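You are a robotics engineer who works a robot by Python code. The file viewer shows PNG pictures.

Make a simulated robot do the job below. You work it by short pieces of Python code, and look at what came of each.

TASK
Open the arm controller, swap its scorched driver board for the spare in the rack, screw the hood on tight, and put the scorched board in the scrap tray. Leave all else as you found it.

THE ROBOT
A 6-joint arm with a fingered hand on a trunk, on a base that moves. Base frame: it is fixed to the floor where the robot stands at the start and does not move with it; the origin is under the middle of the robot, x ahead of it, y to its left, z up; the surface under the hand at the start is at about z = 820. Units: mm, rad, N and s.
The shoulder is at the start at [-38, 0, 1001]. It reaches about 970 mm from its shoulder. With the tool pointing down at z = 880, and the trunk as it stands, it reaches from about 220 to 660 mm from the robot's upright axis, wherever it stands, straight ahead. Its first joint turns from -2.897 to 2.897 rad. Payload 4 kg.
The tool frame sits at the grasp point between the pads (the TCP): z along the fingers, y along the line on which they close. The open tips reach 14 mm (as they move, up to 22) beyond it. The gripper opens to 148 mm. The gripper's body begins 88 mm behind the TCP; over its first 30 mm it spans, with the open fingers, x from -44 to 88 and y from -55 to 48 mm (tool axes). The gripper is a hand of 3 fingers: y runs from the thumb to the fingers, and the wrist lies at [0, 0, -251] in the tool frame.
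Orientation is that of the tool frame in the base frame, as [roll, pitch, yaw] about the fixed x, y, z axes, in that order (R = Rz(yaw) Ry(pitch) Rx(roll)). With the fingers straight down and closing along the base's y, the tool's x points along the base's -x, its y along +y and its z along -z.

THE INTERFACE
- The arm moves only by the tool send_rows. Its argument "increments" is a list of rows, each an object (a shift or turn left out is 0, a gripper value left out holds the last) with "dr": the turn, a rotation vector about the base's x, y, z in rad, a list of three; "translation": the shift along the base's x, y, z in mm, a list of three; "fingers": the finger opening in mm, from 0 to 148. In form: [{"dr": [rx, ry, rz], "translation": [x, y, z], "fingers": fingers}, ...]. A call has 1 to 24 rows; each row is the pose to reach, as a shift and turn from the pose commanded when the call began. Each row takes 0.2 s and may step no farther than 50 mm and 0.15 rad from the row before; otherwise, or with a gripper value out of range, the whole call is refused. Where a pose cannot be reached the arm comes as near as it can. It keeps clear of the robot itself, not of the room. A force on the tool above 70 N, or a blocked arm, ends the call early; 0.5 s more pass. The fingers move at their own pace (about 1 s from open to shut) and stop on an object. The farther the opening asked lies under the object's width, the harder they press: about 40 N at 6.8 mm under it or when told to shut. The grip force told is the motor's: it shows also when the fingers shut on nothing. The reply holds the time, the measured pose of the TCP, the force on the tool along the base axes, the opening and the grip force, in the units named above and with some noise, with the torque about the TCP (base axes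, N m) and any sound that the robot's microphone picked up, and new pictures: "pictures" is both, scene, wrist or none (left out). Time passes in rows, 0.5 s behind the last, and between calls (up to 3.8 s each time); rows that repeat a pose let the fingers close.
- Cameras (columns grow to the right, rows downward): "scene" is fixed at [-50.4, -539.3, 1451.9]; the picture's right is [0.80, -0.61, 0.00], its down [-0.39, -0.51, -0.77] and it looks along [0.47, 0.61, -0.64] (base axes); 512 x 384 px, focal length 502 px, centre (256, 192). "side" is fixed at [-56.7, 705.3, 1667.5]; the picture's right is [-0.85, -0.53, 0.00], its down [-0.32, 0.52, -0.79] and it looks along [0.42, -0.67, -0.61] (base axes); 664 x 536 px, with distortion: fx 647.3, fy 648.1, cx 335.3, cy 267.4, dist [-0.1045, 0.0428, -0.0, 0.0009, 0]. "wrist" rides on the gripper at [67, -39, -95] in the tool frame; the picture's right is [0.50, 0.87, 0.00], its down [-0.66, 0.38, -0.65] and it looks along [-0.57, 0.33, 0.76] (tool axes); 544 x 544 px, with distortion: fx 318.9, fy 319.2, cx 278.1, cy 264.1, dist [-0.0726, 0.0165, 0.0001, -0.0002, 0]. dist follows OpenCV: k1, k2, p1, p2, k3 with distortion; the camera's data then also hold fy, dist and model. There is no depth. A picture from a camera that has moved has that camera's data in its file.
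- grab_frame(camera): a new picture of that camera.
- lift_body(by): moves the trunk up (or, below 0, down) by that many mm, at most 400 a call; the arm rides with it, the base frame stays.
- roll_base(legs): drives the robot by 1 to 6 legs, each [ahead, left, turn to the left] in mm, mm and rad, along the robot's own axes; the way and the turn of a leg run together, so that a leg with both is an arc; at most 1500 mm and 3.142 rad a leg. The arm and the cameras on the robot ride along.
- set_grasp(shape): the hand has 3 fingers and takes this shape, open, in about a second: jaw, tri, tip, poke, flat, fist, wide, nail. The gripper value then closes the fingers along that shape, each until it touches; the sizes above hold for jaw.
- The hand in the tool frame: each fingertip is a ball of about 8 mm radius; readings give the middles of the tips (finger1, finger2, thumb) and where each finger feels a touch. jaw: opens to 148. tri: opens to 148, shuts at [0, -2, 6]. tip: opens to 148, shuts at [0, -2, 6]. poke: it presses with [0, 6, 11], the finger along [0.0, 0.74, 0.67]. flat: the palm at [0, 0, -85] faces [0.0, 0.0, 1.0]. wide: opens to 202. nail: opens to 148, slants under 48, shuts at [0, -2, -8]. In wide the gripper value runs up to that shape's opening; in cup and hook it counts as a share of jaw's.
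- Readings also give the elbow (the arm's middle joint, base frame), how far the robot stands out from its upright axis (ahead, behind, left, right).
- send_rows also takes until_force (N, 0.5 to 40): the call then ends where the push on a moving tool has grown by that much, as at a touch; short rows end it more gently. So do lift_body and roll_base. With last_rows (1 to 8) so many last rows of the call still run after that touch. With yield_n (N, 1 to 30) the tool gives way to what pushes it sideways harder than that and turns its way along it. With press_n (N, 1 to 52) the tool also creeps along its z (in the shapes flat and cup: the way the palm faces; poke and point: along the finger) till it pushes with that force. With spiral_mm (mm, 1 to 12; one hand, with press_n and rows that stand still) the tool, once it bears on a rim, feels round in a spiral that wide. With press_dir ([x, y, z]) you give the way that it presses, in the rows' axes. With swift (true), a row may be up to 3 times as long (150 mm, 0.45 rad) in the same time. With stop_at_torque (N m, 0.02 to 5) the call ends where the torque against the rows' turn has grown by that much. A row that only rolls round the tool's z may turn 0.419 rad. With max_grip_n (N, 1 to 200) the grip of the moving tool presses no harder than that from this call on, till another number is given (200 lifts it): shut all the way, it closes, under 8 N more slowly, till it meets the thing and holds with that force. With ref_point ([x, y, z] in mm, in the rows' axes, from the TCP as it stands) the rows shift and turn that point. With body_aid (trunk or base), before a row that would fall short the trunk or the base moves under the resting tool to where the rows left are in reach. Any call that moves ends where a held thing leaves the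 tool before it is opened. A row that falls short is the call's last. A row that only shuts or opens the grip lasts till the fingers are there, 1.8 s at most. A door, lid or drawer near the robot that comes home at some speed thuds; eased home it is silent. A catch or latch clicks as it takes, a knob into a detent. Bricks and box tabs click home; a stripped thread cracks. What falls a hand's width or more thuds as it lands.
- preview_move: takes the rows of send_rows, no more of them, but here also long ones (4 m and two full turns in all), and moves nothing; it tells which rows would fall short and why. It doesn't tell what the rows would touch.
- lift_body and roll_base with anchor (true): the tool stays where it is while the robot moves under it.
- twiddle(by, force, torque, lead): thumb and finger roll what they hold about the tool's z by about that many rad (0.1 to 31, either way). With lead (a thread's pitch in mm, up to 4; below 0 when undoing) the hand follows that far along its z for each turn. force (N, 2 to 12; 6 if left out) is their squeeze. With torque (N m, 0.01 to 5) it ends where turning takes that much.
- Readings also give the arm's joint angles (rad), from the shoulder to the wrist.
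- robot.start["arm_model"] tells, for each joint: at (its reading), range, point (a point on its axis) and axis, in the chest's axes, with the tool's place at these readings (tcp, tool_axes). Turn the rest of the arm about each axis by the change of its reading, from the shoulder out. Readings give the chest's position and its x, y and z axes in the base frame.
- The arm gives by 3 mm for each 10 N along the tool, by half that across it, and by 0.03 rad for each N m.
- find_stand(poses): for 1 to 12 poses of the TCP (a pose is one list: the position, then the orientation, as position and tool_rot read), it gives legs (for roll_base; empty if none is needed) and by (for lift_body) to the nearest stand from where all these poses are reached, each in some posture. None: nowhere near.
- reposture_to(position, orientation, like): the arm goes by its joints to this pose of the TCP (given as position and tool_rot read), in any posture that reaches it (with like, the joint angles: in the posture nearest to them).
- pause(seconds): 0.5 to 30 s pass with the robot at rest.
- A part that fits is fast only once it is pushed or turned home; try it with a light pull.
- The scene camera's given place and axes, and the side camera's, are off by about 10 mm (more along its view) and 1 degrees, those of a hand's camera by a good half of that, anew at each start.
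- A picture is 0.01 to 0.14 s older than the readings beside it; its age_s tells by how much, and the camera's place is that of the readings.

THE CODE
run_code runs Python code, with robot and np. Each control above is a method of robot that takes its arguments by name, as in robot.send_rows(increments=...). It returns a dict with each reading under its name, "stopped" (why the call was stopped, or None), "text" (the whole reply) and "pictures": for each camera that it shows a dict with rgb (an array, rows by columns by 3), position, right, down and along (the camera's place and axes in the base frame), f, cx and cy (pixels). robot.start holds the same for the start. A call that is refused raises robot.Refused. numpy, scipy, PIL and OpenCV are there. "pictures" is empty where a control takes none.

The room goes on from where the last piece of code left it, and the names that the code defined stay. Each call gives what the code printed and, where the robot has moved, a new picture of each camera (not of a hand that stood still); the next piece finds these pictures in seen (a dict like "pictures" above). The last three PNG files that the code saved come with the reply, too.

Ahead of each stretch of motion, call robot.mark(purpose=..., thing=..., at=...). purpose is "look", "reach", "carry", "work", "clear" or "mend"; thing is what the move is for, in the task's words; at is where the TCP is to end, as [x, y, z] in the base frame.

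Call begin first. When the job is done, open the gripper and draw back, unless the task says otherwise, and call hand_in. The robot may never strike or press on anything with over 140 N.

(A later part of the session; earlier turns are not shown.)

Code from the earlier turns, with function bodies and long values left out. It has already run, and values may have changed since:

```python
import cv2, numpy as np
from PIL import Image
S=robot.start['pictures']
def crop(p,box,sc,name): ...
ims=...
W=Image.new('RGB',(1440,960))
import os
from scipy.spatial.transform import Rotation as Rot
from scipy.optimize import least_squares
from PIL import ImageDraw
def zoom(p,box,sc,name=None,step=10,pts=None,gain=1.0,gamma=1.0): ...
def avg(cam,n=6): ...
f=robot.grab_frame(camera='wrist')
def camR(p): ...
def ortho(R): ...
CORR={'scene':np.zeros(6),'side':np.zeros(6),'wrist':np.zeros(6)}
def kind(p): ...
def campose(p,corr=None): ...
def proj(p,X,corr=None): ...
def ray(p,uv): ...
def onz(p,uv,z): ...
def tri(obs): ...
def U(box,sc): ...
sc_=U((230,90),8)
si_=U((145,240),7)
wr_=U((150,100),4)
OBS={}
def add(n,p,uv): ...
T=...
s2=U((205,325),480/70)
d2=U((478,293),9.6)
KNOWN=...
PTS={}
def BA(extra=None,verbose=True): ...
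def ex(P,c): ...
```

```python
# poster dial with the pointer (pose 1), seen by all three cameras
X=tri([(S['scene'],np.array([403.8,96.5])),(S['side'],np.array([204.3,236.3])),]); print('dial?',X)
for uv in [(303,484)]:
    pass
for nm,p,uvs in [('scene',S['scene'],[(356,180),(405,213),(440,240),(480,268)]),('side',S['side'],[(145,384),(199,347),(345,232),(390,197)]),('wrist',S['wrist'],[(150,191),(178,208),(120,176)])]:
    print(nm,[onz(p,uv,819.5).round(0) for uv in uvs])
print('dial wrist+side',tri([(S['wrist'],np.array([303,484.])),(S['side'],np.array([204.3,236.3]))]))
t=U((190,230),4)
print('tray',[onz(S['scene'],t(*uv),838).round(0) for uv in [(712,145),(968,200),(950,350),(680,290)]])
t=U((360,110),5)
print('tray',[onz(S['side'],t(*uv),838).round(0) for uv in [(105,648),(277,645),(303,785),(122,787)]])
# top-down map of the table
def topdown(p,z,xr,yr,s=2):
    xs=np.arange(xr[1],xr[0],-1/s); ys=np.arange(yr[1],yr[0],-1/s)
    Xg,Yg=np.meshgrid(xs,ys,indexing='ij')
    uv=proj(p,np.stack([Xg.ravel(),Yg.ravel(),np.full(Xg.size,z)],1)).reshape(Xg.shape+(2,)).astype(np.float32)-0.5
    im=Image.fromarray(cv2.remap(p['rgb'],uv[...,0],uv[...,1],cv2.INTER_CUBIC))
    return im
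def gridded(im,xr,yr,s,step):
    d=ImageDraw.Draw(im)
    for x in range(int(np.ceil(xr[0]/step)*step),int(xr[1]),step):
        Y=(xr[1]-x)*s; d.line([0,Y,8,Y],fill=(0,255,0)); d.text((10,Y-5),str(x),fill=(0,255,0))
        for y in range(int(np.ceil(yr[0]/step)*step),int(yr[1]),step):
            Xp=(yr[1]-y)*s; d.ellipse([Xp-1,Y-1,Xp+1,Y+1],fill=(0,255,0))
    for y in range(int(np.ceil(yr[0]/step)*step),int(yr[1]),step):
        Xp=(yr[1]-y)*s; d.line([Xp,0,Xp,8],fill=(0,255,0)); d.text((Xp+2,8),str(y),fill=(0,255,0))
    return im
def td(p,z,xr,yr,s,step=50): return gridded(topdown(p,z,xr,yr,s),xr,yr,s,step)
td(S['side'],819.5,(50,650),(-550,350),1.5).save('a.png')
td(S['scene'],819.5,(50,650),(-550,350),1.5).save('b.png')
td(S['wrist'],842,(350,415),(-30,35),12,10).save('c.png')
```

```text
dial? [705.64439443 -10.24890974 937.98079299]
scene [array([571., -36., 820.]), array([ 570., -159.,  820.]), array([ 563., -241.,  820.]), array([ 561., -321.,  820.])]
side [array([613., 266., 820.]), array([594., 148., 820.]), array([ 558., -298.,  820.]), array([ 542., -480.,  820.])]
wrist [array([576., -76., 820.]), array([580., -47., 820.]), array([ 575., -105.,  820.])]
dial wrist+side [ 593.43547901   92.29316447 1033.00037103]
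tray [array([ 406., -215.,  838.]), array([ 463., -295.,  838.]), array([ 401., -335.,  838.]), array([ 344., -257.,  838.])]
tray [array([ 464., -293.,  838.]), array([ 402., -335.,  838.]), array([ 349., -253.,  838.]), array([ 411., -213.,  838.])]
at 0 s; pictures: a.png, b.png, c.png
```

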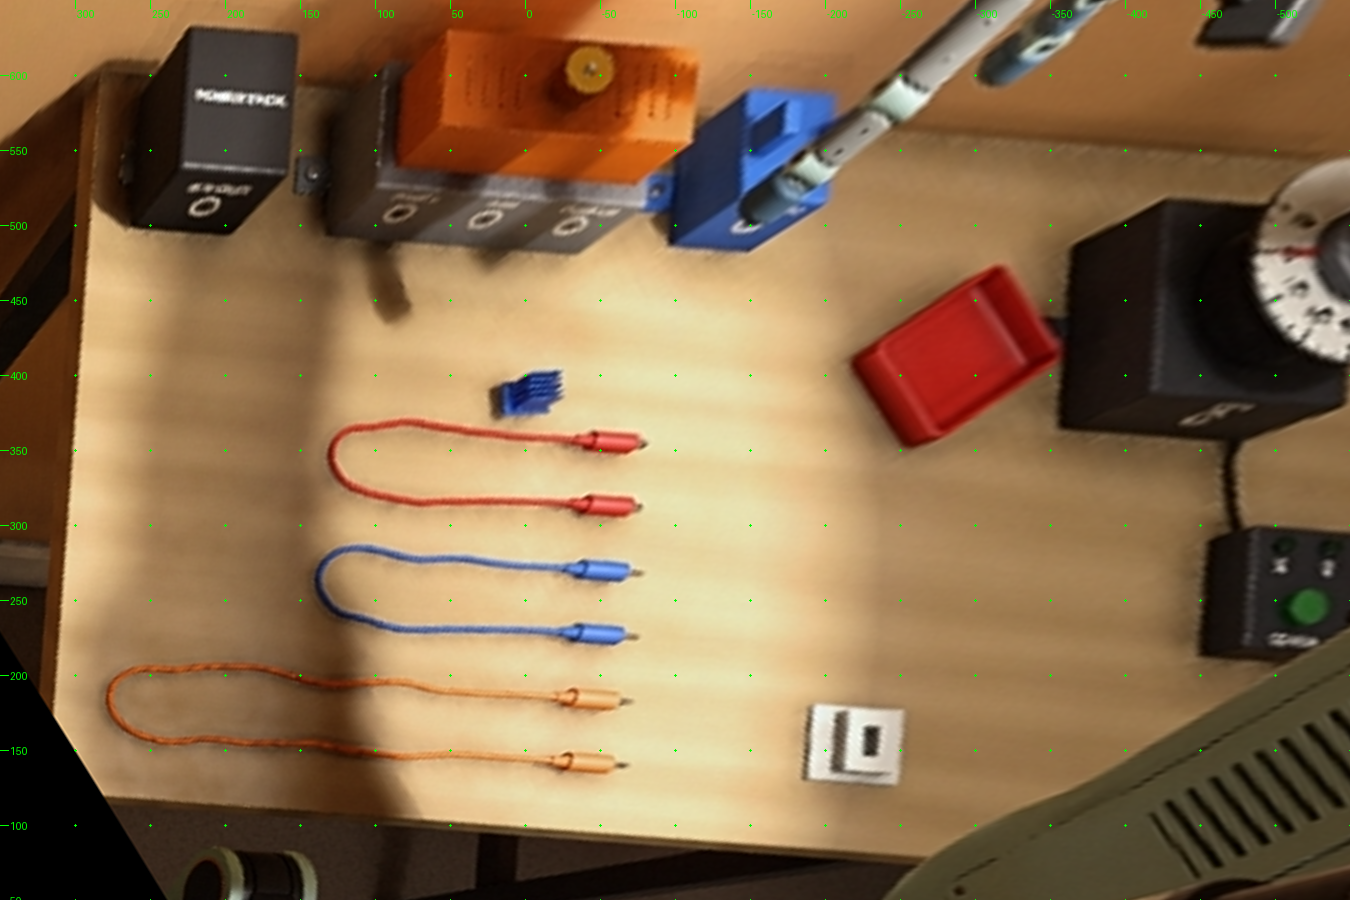

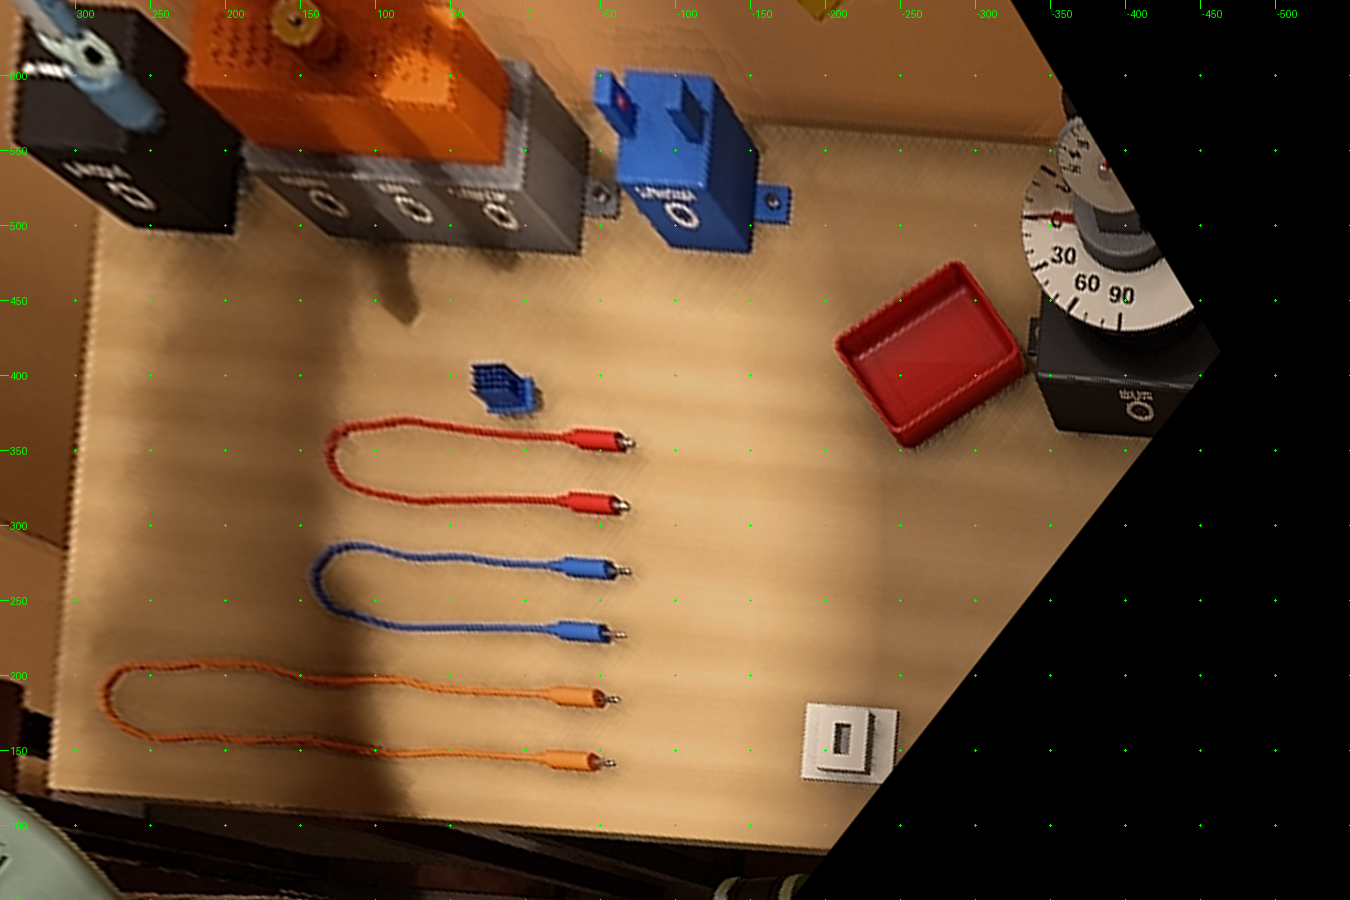

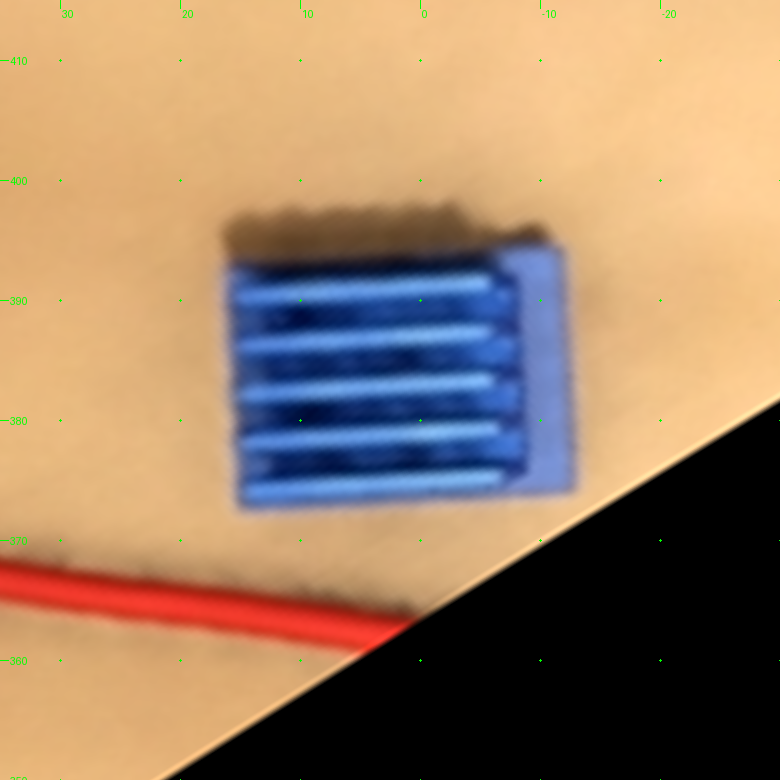

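```python
from scipy.spatial.transform import Slerp
last=robot.start
R0=Rot.from_matrix(np.diag([-1.,1,-1]))
def RY(deg): return Rot.from_euler('z',deg,degrees=True)*R0
def pos(): return np.array(last['position'],float)
def rot(): return Rot.from_euler('xyz',last['tool_rot'])
def yaw(): return np.degrees((rot()*R0.inv()).as_rotvec())
def show(r,full=False):
    global last
    last=r
    if full: print(r['text']); return r
    print('t',r['t'],'pos',r['position'],'rv',yaw().round(1),'F',r['force'],'T',r['wrist_torque'],'gap',r['finger_gap'],'gf',r['finger_force'],'stop',r['stopped'])
    known={'stopped','text','t','position','tool_rot','force','wrist_torque','finger_gap','finger_force','shape','joint angles','elbow','trunk travel left (down, up)','robot x, y, heading','stands out','chest position','chest axes','pictures'}
    print('   ',{k:v for k,v in r.items() if k not in known})
    return r
def plan(wps,R1=None,g=None,step=35,rstep=0.13,gspan=(0,1),rspan=(0,1),blend=25,hold=0,nmin=2):
    P=[pos()]+[np.array(w,float) for w in wps]
    # polyline with rounded corners
    pts=[P[0]]
    for i in range(1,len(P)-1):
        a=P[i]-P[i-1]; b=P[i+1]-P[i]; la,lb=np.linalg.norm(a),np.linalg.norm(b)
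        d=min(blend,la/2,lb/2); A=P[i]-a/la*d; B=P[i]+b/lb*d
        pts+= [(1-t)**2*A+2*t*(1-t)*P[i]+t*t*B for t in np.linspace(0,1,9)]
    pts.append(P[-1]); pts=np.array(pts)
    s=np.r_[0,np.cumsum(np.linalg.norm(np.diff(pts,axis=0),axis=1)+1e-9)]
    rv=(R1*rot().inv()).as_rotvec() if R1 is not None else np.zeros(3)
    g0=last['finger_gap']
    for n in range(nmin,200):
        u=np.arange(1,n+1)/n
        k=min(0.5,2.0/n); vm=1/(1-k)
        e=np.where(u<k,vm*u*u/(2*k),np.where(u>1-k,1-vm*(1-u)**2/(2*k),vm*(u-k/2)))
        Q=np.stack([np.interp(e*s[-1],s,pts[:,j]) for j in range(3)],1)-P[0]
        w=np.clip((e-rspan[0])/(rspan[1]-rspan[0]),0,1)
        D=w[:,None]*rv
        if np.linalg.norm(np.diff(np.r_[[np.zeros(3)],Q],axis=0),axis=1).max()<=step and np.linalg.norm(np.diff(np.r_[[np.zeros(3)],D],axis=0),axis=1).max()<=rstep: break
    rows=[]
    for i in range(n):
        r={'translation':Q[i].round(2).tolist(),'dr':D[i].round(5).tolist()}
        if g is not None: r['fingers']=float(np.clip(g0+(g-g0)*np.clip((u[i]-gspan[0])/(gspan[1]-gspan[0]),0,1),0,148))
        rows.append(r)
    return rows+[dict(rows[-1]) for _ in range(hold)]
def go(wps,R1=None,g=None,kw={},**k):
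    rows=plan(wps,R1,g,**k); print('rows',len(rows))
    return show(robot.send_rows(increments=rows,**kw))
NUT=PTS['nut'].copy()
robot.mark(purpose='reach',thing="the hood's thumb nut",at=[527,45,912])
show(robot.set_grasp(shape='tip'))
go([[505,38,960]],RY(-64.6),46,gspan=(0,0.6))
print(last['text'])
```

```text
t 0.9 pos [463.8, -11.5, 1007.2] rv [ 0.  -0.1  0.1] F [-0.2, -0.1, -0.3] T [-0.02, -0.02, -0.01] gap 148.1 gf 0.1 stop None
    {'fingertips': [[71.2, 40.5, 5.4], [-71.5, 41.1, 5.7], [-0.9, -82.4, 5.4]]}
rows 11
t 3.6 pos [505.7, 37.9, 962.0] rv [ -0.2   0.2 -64.4] F [-0.7, 0.3, 0.1] T [-0.02, 0.01, -0.01] gap 44.5 gf 0.0 stop None
    {'fingertips': [[25.5, 15.7, 5.4], [-24.7, 15.4, 4.9], [-0.2, -30.1, 6.4]], "joints allow a turn about the tool's z of": [3.316, -2.618]}
t: 3.6
position: [505.7, 37.9, 962.0]
tool_rot: [-3.138, -0.001, 2.017]
force: [-0.7, 0.3, 0.1]
wrist_torque: [-0.02, 0.01, -0.01]
finger_gap: 44.5
finger_force: 0.0
shape: tip
fingertips: [[25.5, 15.7, 5.4], [-24.7, 15.4, 4.9], [-0.2, -30.1, 6.4]]
joint angles: [-0.079, 0.302, 0.0, 1.473, -0.017, 1.175, -0.363]
elbow: [175.6, 11.6, 1311.1]
joints allow a turn about the tool's z of: [3.316, -2.618]
trunk travel left (down, up): [-150.0, 167.0]
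robot x, y, heading: [-0.7, 1.4, 0.005]
stands out: [567.0, 316.0, 357.0, 260.0]
chest position: [-67.5, -0.1, 1006.4]
chest axes: [[0.9806, 0.0, -0.196], [0.0, 1.0, 0.0], [0.196, 0.0, 0.9806]]
at 4 s; pictures: scene, wrist, side
```

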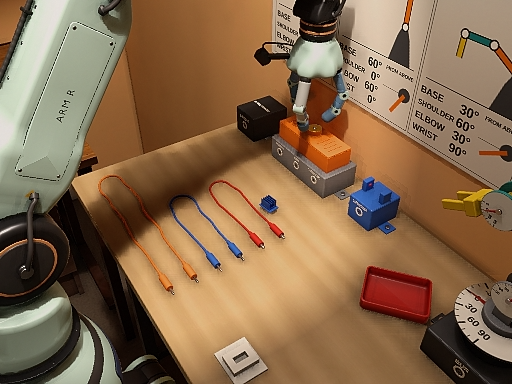

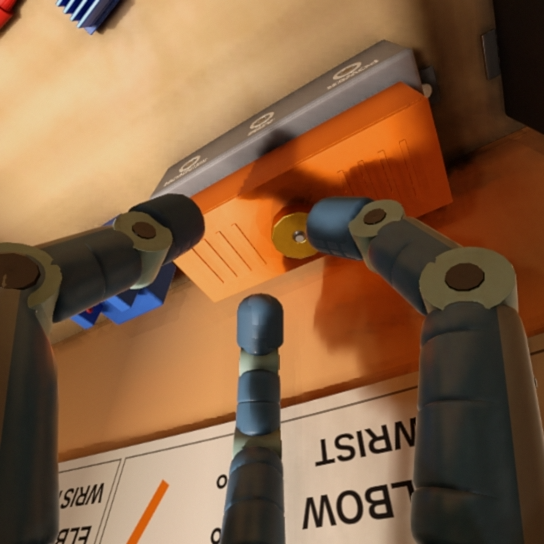

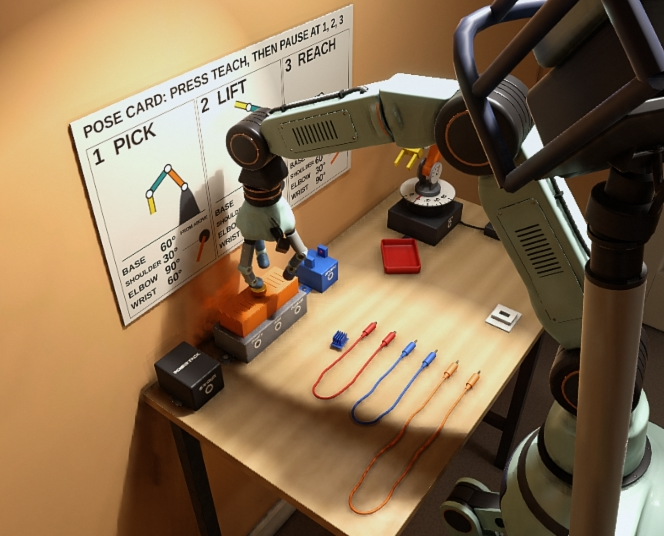

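```python
V1=dict(seen); L1=last
names=['nut','hNR','hNL','hFL','hFR','hbNR','hbNL','jS','jA','jP','bNR','bNL']
Rt=rot(); tips=np.array([pos()+Rt.apply(t) for t in last['fingertips']])
zoom(V1['wrist'],(140,20,470,330),4,'a.png',step=20,gamma=0.8,pts=proj(V1['wrist'],np.r_[[PTS[n] for n in names],tips]))
zoom(V1['scene'],(245,0,375,170),7,'b.png',gamma=0.8,pts=proj(V1['scene'],tips))
zoom(V1['side'],(205,150,335,320),7,'c.png',gamma=0.8,pts=proj(V1['side'],tips))
print(V1['wrist']['age_s'],V1['wrist']['position'],pos()+Rt.apply([67,-39,-95]))
```

```text
0.029 [ 440.9   82.8 1055.4] [ 441.9541511    81.57147978 1057.20645252]
at 4 s; pictures: a.png, b.png, c.png
```

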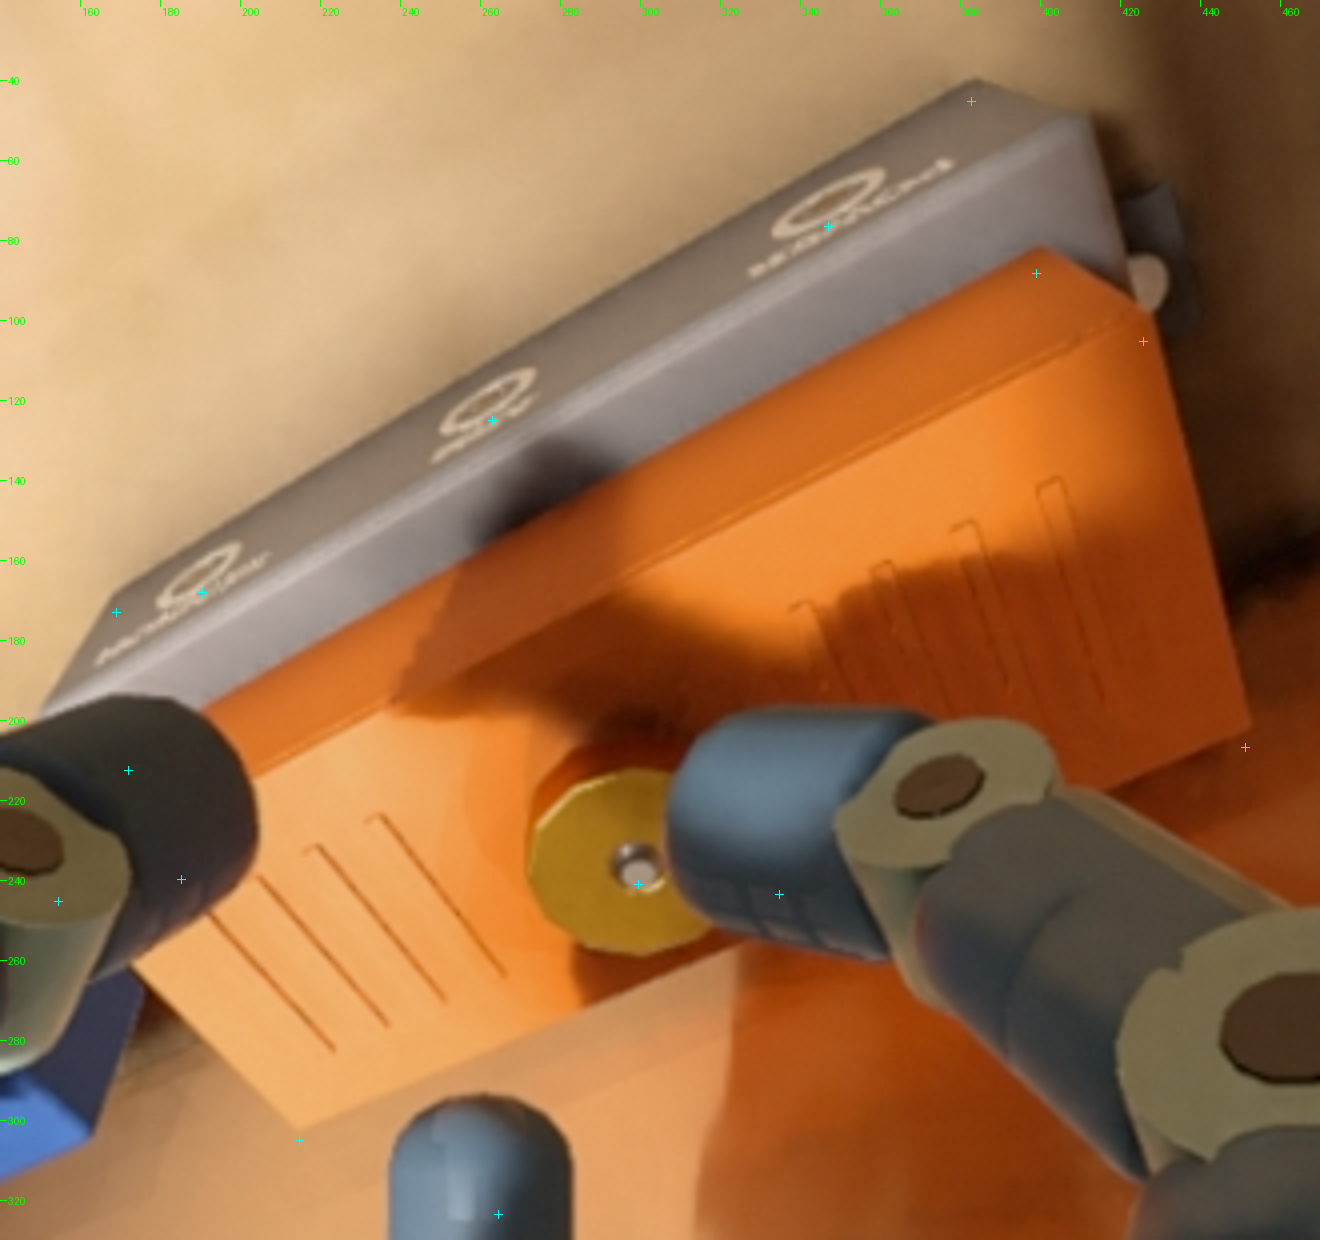

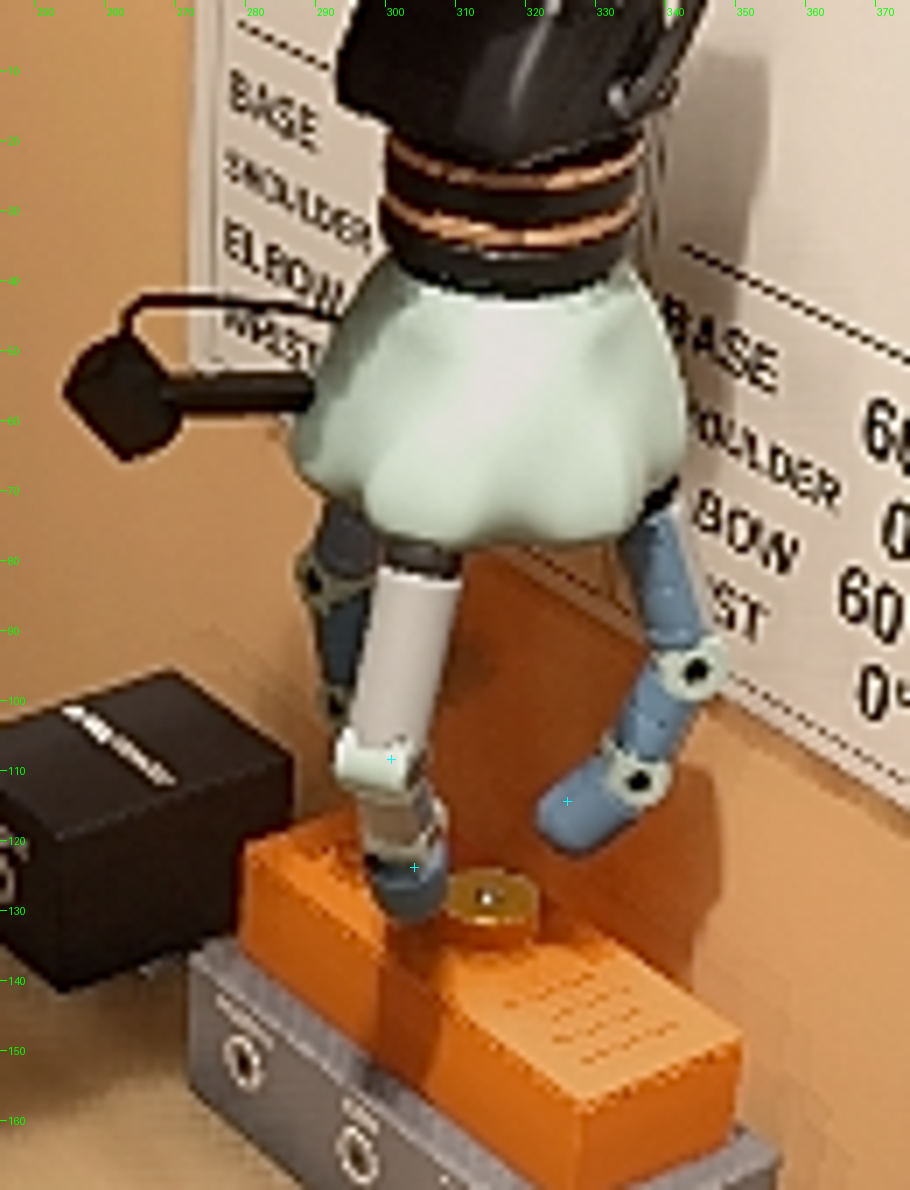

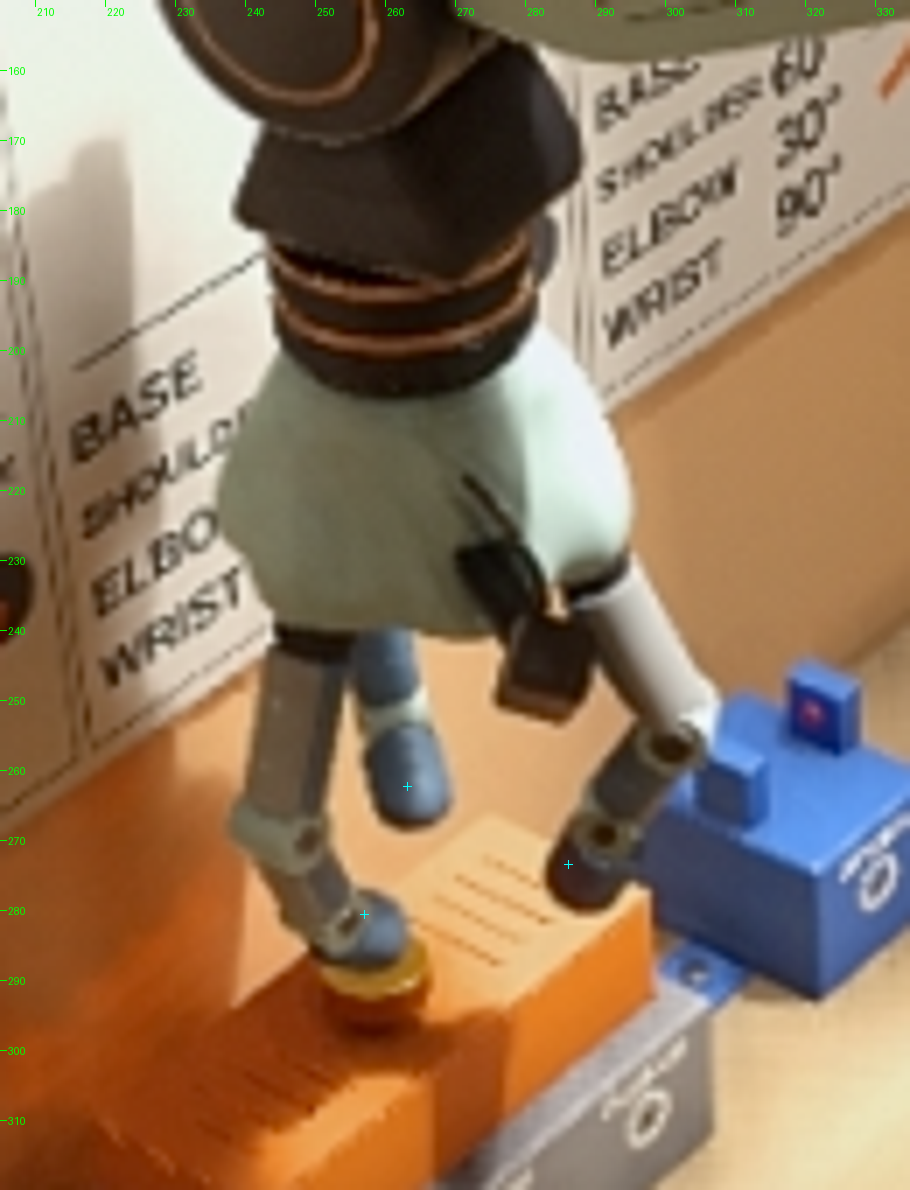

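```python
u=U((140,20),4)
for n,q in dict(nut=(636,864),hNL=(1155,312),hFL=(1252,724),hFR=(299,1131),hbNL=(1042,245),jP=(828,204),jA=(488,402),jS=(199,576),bNL=(977,77),bNR=(112,592)).items(): add(n,V1['wrist'],u(*q))
w=V1['wrist']
# true TCP pose at the time of the picture, from the given camera pose
Rwc=ortho(camR(S['wrist']))@Rot.from_euler('xyz',robot.start['tool_rot']).as_matrix()  # tool->cam
Ctool=Rot.from_euler('xyz',robot.start['tool_rot']).inv().apply(S['wrist']['position']-np.array(robot.start['position']))
print(Rwc.round(4),Ctool)
def tcp_of(p):
    Rt=Rot.from_matrix(ortho(camR(p)).T@Rwc); return p['position']-Rt.apply(Ctool),Rt
P1,R1=tcp_of(w); print(P1,np.degrees((R1*R0.inv()).as_rotvec()))
tips=np.array([P1+R1.apply(t) for t in last['fingertips']])
KNOWN+= [(V1['scene'],U((245,0),7)(578,815),tips[1],1.0),(V1['side'],U((205,150),7)(410,790),tips[1],1.0),(V1['side'],U((205,150),7)(583,873),tips[2],1.0),
         (V1['wrist'],u(480,1185),tips[1],3.0),(V1['wrist'],u(778,822),tips[0],4.0),(V1['wrist'],u(140,812),tips[2],4.0)]
BA(ex)
def radial(p,uv,ang):
    C,d=ray(p,uv); e=R1.apply([np.cos(ang),np.sin(ang),0]); n=R1.apply([-np.sin(ang),np.cos(ang),0])
    X=C+d*((P1-C)@n)/(d@n); return R1.inv().apply(X-P1), (X-P1)@e
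s=U((245,0),7)
for q in [(696,668),(726,668),(640,780),(578,815),(686,430)]: print(radial(V1['scene'],s(*q),np.radians(150)))
s=U((205,150),7)
for q in [(676,735),(718,715),(583,873)]: print(radial(V1['side'],s(*q),np.radians(270)))
zoom(V1['wrist'],(0,150,544,544),2.6,'a.png',step=20,gamma=0.8,pts=proj(V1['wrist'],tips))
zoom(S['wrist'],(0,280,544,544),2.6,'b.png',step=20,gamma=0.8)
```

```text
[[ 0.4982  0.867  -0.0012]
 [-0.6565  0.3764 -0.6537]
 [-0.5663  0.3265  0.7568]] [ 66.16478521 -37.63799269 -95.3885355 ]
[503.04015612  39.32553065 959.78649932] [ -0.21879542   0.1893022  -64.33972204]
nut [526.2  47.  917.6] [0.2, 0.2, 0.2, 0.2]
hNR [492.7 -25.3 904.1] [0.6, 0.2, 0.1]
hNL [504.6 123.8 904.7] [0.6, 0.9, 0.5, 0.1]
hFL [560.  119.8 904. ] [0.3, 0.4, 0.3, 0.1]
hFR [548.4 -29.  904.5] [0.6, 1.0, 0.1, 0.3]
hbNR [493.5 -24.8 868.5] [0.6, 0.2, 0.2]
hbNL [504.5 123.5 868.6] [0.4, 0.1, 0.2, 0.1]
jS [482.5  -4.6 846.1] [0.3, 0.0, 0.2, 0.1]
jA [486.7  50.3 846.3] [0.3, 0.2, 0.3, 0.3]
jP [490.9 104.8 846.1] [0.5, 0.4, 0.1, 0.2]
bNR [481.2 -32.9 819.7] [0.5, 0.2, 0.3, 1.1]
bNL [493.6 133.7 819.8] [0.1, 0.2, 0.1]
pj [495.2 230.5 846.1] [0.2, 0.4, 0.3]
pbNR [494.1 197.5 819.9] [0.2, 0.1, 0.1]
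ptNL [498.8 262.1 876.5] [0.1, 0.4, 0.3]
ptFR [580.6 190.5 875.1] [0.1, 0.2, 0.2]
gs [518.4 -49.4 823.9] [0.3, 0.1]
bs [521.7 -82.6 822.1] [0.0, 0.0]
r1 [ 182.4 -186.1  822.3] [0.2, 0.2]
r2 [ 133.1 -182.9  822.1] [0.1, 0.2]
r3 [ 178.2 -246.3  822.3] [0.1, 0.2]
rs [ 156.  -214.3  832.3] [0.1, 0.1]
sptop [382.8   6.6 842.6] [0.3, 0.4, 0.2]
{'scene': (array([-9.8,  6.4, 14. ]), array([ 0.41, -0.03, -0.62])), 'side': (array([-0.7, 11.4,  7.4]), array([0.63, 0.65, 0.25])), 'wrist': (array([ 5.7, -5.7,  8.1]), array([-0.63, -1.15,  0.18]))}
known [0.8 1.1]
known [-0.3  0.6]
known [ 0.2 -0.3]
known [ 1.3 -0. ]
known [-2.2 -0.4]
known [1.1 0.5]
known [-0.5 -0.1]
known [-0.4 -2.6]
known [-4.  3.]
known [2.5 2. ]
(array([-51.48205632,  29.72317908, -36.65030188]), np.float64(59.44635815499151))
(array([-58.15746045,  33.57722545, -36.36125487]), np.float64(67.15445089002274))
(array([-41.80877443,  24.13830717,  -4.53856929]), np.float64(48.276614339663475))
(array([-28.52537965,  16.46913562,   5.31709779]), np.float64(32.93827123627377))
(array([ -43.30010548,   24.99932755, -101.44081745]), np.float64(49.99865510980578))
(array([ -0.        , -55.90045573, -38.17616787]), np.float64(55.90045573417788))
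(array([ -0.        , -66.26532527, -44.98502957]), np.float64(66.2653252742601))
(array([ -0.        , -30.9901115 ,   6.33961546]), np.float64(30.9901115047977))
at 4 s; pictures: a.png, b.png
```

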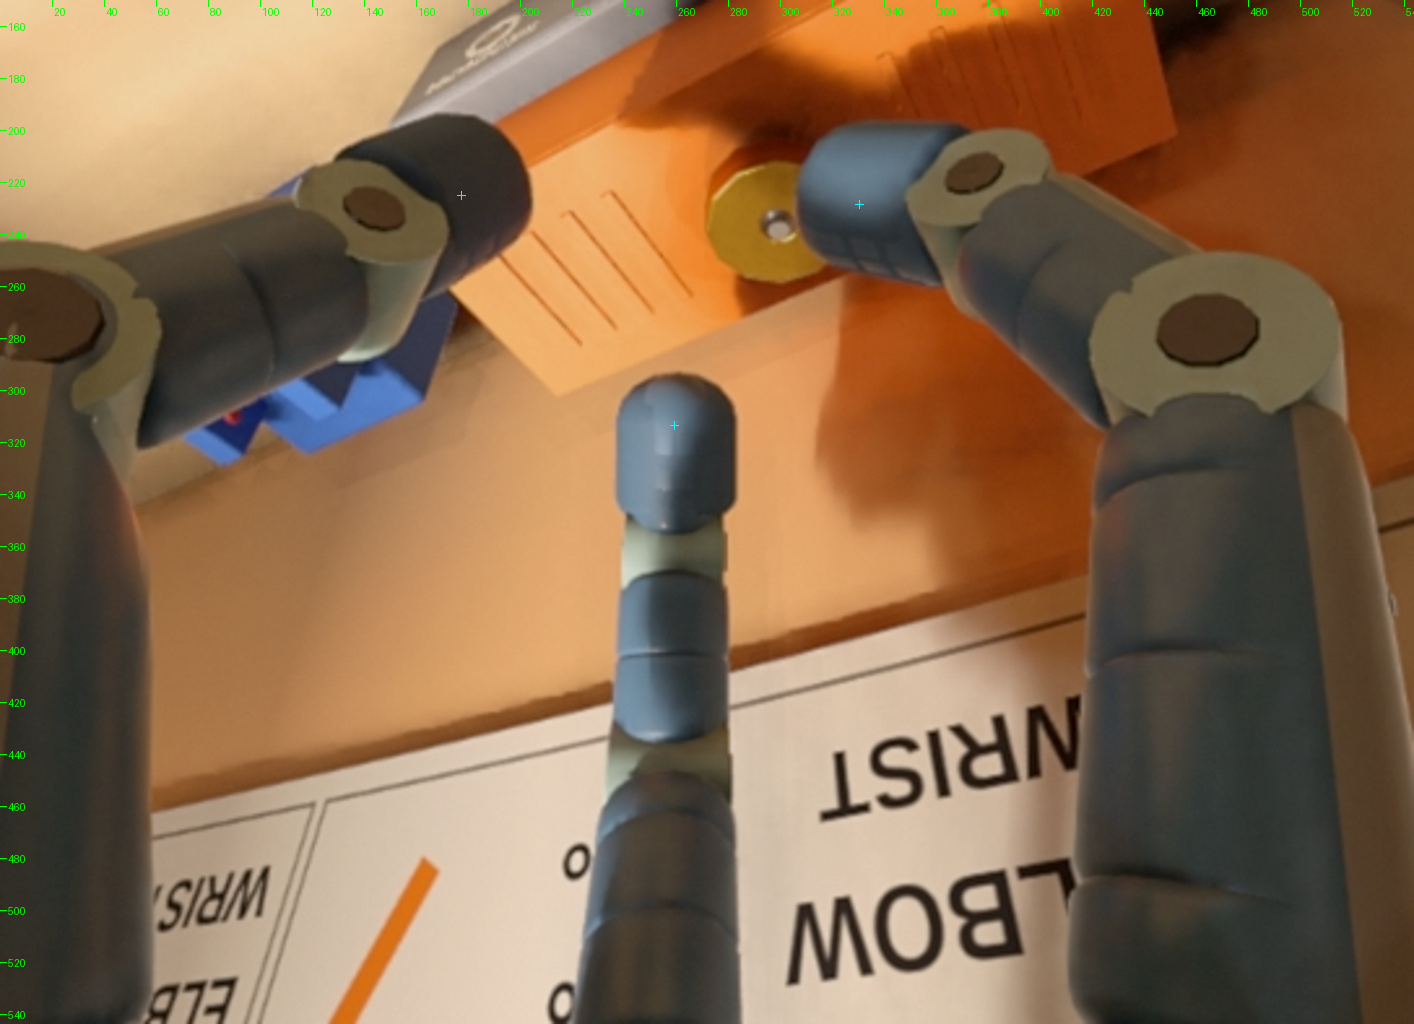

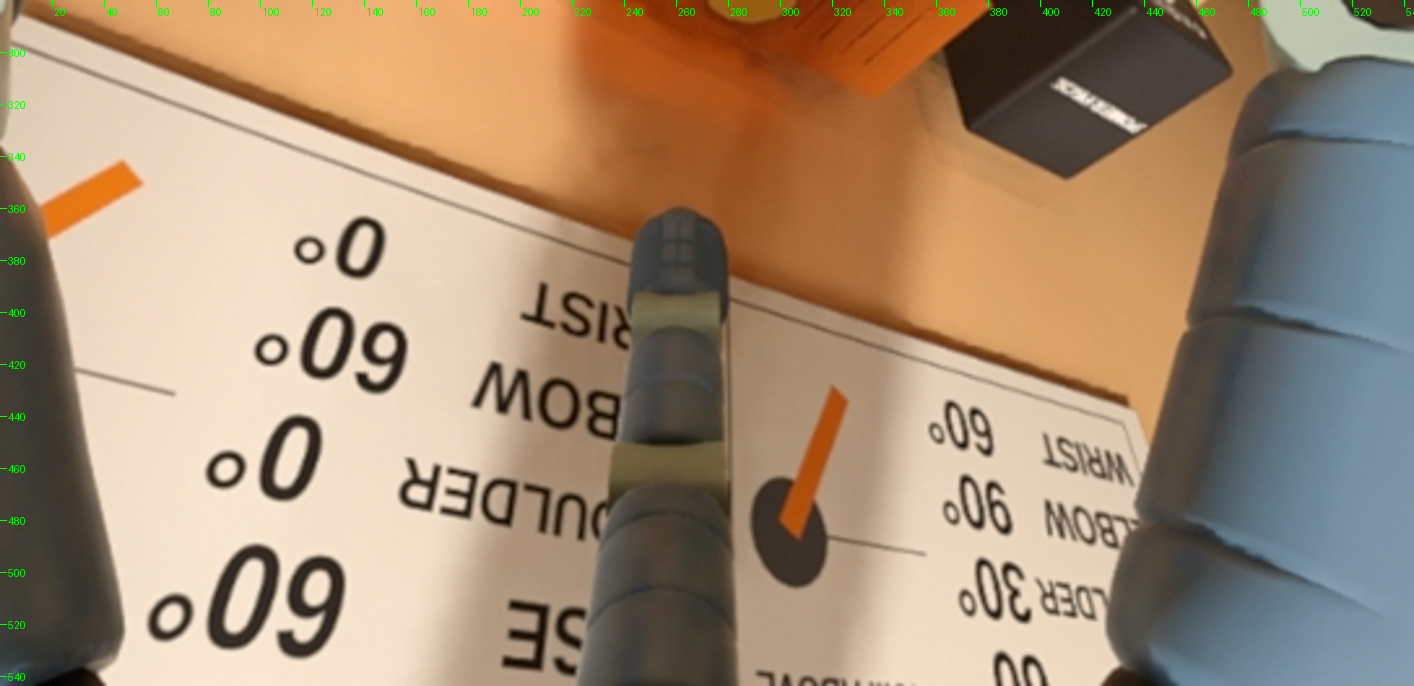

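```python
a=U((0,280),2.6); b=U((0,150),2.6)
add('deg1',S['wrist'],a(310,250)); add('deg1',V1['wrist'],b(577,862)); add('deg1',S['scene'],sc_(1155,76))
add('deg2',S['wrist'],a(271,349)); add('deg2',V1['wrist'],b(563,1002))
add('ptr',S['wrist'],a(840,393)); add('ptr',S['side'],si_(370,151))
add('ptr2',S['wrist'],a(133,172)); add('ptr2',S['scene'],sc_(1281,166)); add('ptr2',V1['wrist'],b(432,864))
BA(ex,verbose=False)
for n in ['deg1','deg2','ptr','ptr2','nut','hNR','hNL','hFL','hFR','sptop']: print(n,PTS[n].round(1),[round(float(np.linalg.norm(proj(p,PTS[n])-uv)),1) for p,uv in OBS[n]])
for i in range(5):
    p=robot.grab_frame(camera='wrist')['pictures']['wrist']; print(p['position'],p['right'],p['along'],p['age_s'])
print([onz(V1['wrist'],u(*q),917.5).round(1) for q in [(527,866),(640,768),(640,955),(560,795),(570,930)]])
print([onz(S['wrist'],wr_(*q),917.5).round(1) for q in [(483,700),(635,700),(560,643),(555,756)]])
```

```text
{'scene': (array([-11.5,   8.3,  10.6]), array([ 0.32, -0.09, -0.53])), 'side': (array([-0.3, 10.6,  1.7]), array([0.66, 0.65, 0.27])), 'wrist': (array([ 6.1, -6.2,  6.9]), array([-0.48, -1.14,  0.21]))}
known [1.4 1.1]
known [-0.1  0.6]
known [-0.  -0.2]
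known [1.5 0.1]
known [-1.9 -0.2]
known [1.2 0.6]
known [-0.5 -0.1]
known [-1.2 -2.5]
known [-5.6  4.2]
known [2.4 3.2]
deg1 [582.  -36.8 997.7] [0.1, 0.0, 0.4]
deg2 [ 582.3  -37.1 1019.8] [0.3, 0.2]
ptr [594.  117.4 993.8] [0.1, 0.2]
ptr2 [579.3 -76.  993.3] [0.0, 0.2, 0.1]
nut [526.1  47.5 917.5] [0.2, 0.2, 0.2, 0.2]
hNR [492.3 -25.3 904.1] [0.5, 0.3, 0.1]
hNL [504.3 124.7 904.7] [0.6, 0.9, 0.4, 0.1]
hFL [560.  120.7 904. ] [0.3, 0.4, 0.4, 0.2]
hFR [548.5 -28.9 904.5] [0.6, 1.0, 0.3, 0.5]
sptop [382.2   6.8 842.3] [0.3, 0.4, 0.2]
[ 440.9   82.8 1055.4] [ 0.5657  0.8245 -0.0026] [ 0.536  -0.3701 -0.7587] 0.029
[ 440.9   82.8 1055.4] [ 0.5657  0.8245 -0.0026] [ 0.536  -0.3701 -0.7587] 0.029
[ 440.9   82.8 1055.4] [ 0.5657  0.8245 -0.0026] [ 0.536  -0.3701 -0.7587] 0.029
[ 440.9   82.8 1055.4] [ 0.5657  0.8245 -0.0026] [ 0.536  -0.3701 -0.7587] 0.029
[ 440.9   82.8 1055.4] [ 0.5657  0.8245 -0.0026] [ 0.536  -0.3701 -0.7587] 0.029
[array([518.8,  36.2, 917.5]), array([514.7,  55. , 917.5]), array([538.7,  40.5, 917.5]), array([512.5,  45.2, 917.5]), array([530.1,  35.2, 917.5])]
[array([533.5,  35.6, 917.5]), array([519.3,  60.1, 917.5]), array([514.6,  40.6, 917.5]), array([539.3,  55. , 917.5])]
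at 4 s; pictures: none, as the robot has not moved
```

```python
NUT=PTS['nut'].copy(); YAW=-94.5
robot.mark(purpose='reach',thing="the hood's thumb nut",at=[526,47.5,920.5])
CMD=np.array([505.,38,960]); RC=RY(-64.6)
_pos,_rot=pos,rot
def pos(): return CMD.copy()
def rot(): return RC
def sync():
    global CMD,RC
    CMD=_pos(); RC=_rot()
def go(wps,R1=None,g=None,kw={},**k):
    global CMD,RC
    rows=plan(wps,R1,g,**k); print('rows',len(rows))
    r=show(robot.send_rows(increments=rows,**kw))
    if r['stopped'] or 'press_n' in kw or 'yield_n' in kw: sync()
    else:
        CMD=np.array(wps[-1],float)
        if R1 is not None: RC=R1
    return r
def yaw(): return np.degrees((_rot()*R0.inv()).as_rotvec())
go([[526.1,47.5,942],[526.1,47.5,920.5]],RY(YAW),41,rspan=(0,0.55),step=10,blend=10,hold=2)
print(last['text'])
```

```text
rows 12
t 6.5 pos [526.2, 48.1, 921.7] rv [  0.   -0.2 -94.7] F [0.9, 0.6, 3.3] T [-0.04, -0.08, -0.02] gap 41.9 gf 0.1 stop None
    {'mean force': [0.31, -0.51, 2.0], 'fingertips': [[25.2, 13.5, 5.3], [-23.5, 13.4, 6.2], [-0.1, -29.7, 5.8]], 'touch': [None, [-25.0, 11.3, 15.2], None], "joints allow a turn about the tool's z of": [2.793, -3.142]}
t: 6.5
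position: [526.2, 48.1, 921.7]
tool_rot: [3.139, 0.002, 1.489]
force: [0.9, 0.6, 3.3]
mean force: [0.31, -0.51, 2.0]
wrist_torque: [-0.04, -0.08, -0.02]
finger_gap: 41.9
finger_force: 0.1
shape: tip
fingertips: [[25.2, 13.5, 5.3], [-23.5, 13.4, 6.2], [-0.1, -29.7, 5.8]]
touch: [-, [-25.0, 11.3, 15.2], -]
joint angles: [-0.093, 0.391, 0.0, 1.442, -0.021, 1.11, 0.182]
elbow: [200.9, 15.3, 1290.9]
joints allow a turn about the tool's z of: [2.793, -3.142]
trunk travel left (down, up): [-150.0, 167.0]
robot x, y, heading: [-0.7, 1.4, 0.005]
stands out: [576.0, 316.0, 357.0, 260.0]
chest position: [-67.5, -0.1, 1006.4]
chest axes: [[0.9806, 0.0, -0.1959], [0.0, 1.0, 0.0], [0.1959, 0.0, 0.9806]]
at 6 s; pictures: scene, wrist, side
```

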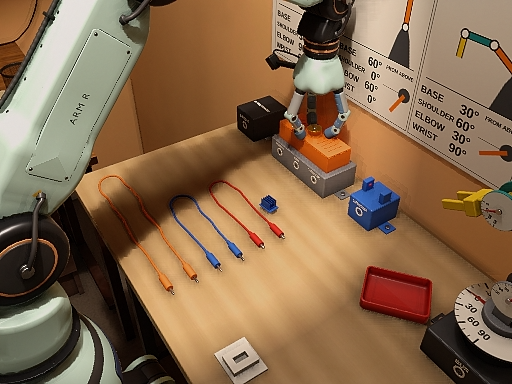

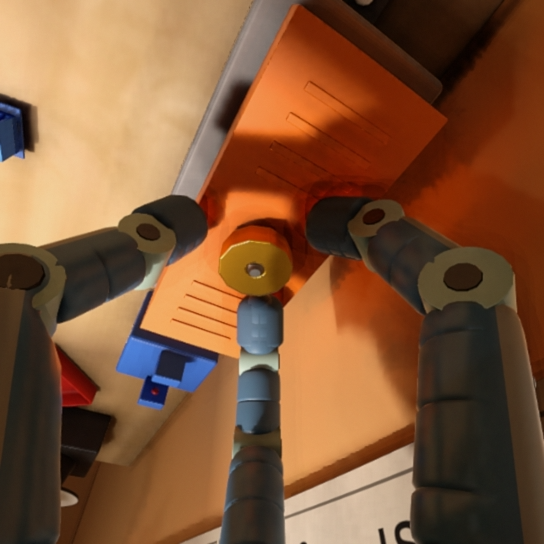

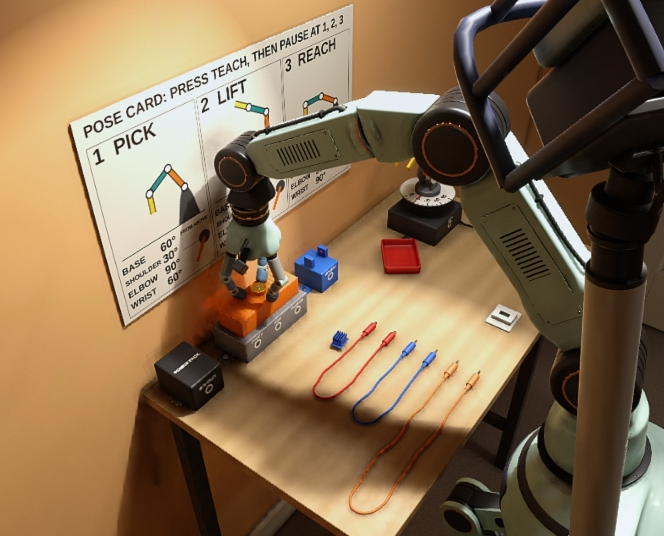

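```python
V2=dict(seen)
P2,R2=tcp_of(V2['wrist']); print(P2,np.degrees((R2*R0.inv()).as_rotvec()))
tips=np.array([P2+R2.apply(t) for t in last['fingertips']])
zoom(V2['wrist'],(120,0,460,370),3.6,'a.png',step=20,gamma=0.8,pts=proj(V2['wrist'],np.r_[[PTS[n] for n in names],tips]))
zoom(V2['scene'],(265,80,365,170),10,'b.png',gamma=0.7,pts=proj(V2['scene'],tips))
zoom(V2['side'],(205,240,305,330),10,'c.png',gamma=0.7,pts=proj(V2['side'],tips))
```

```text
[526.4393436   48.79847469 919.4502438 ] [ -0.02324017  -0.11558997 -94.56832841]
at 6 s; pictures: a.png, b.png, c.png
```

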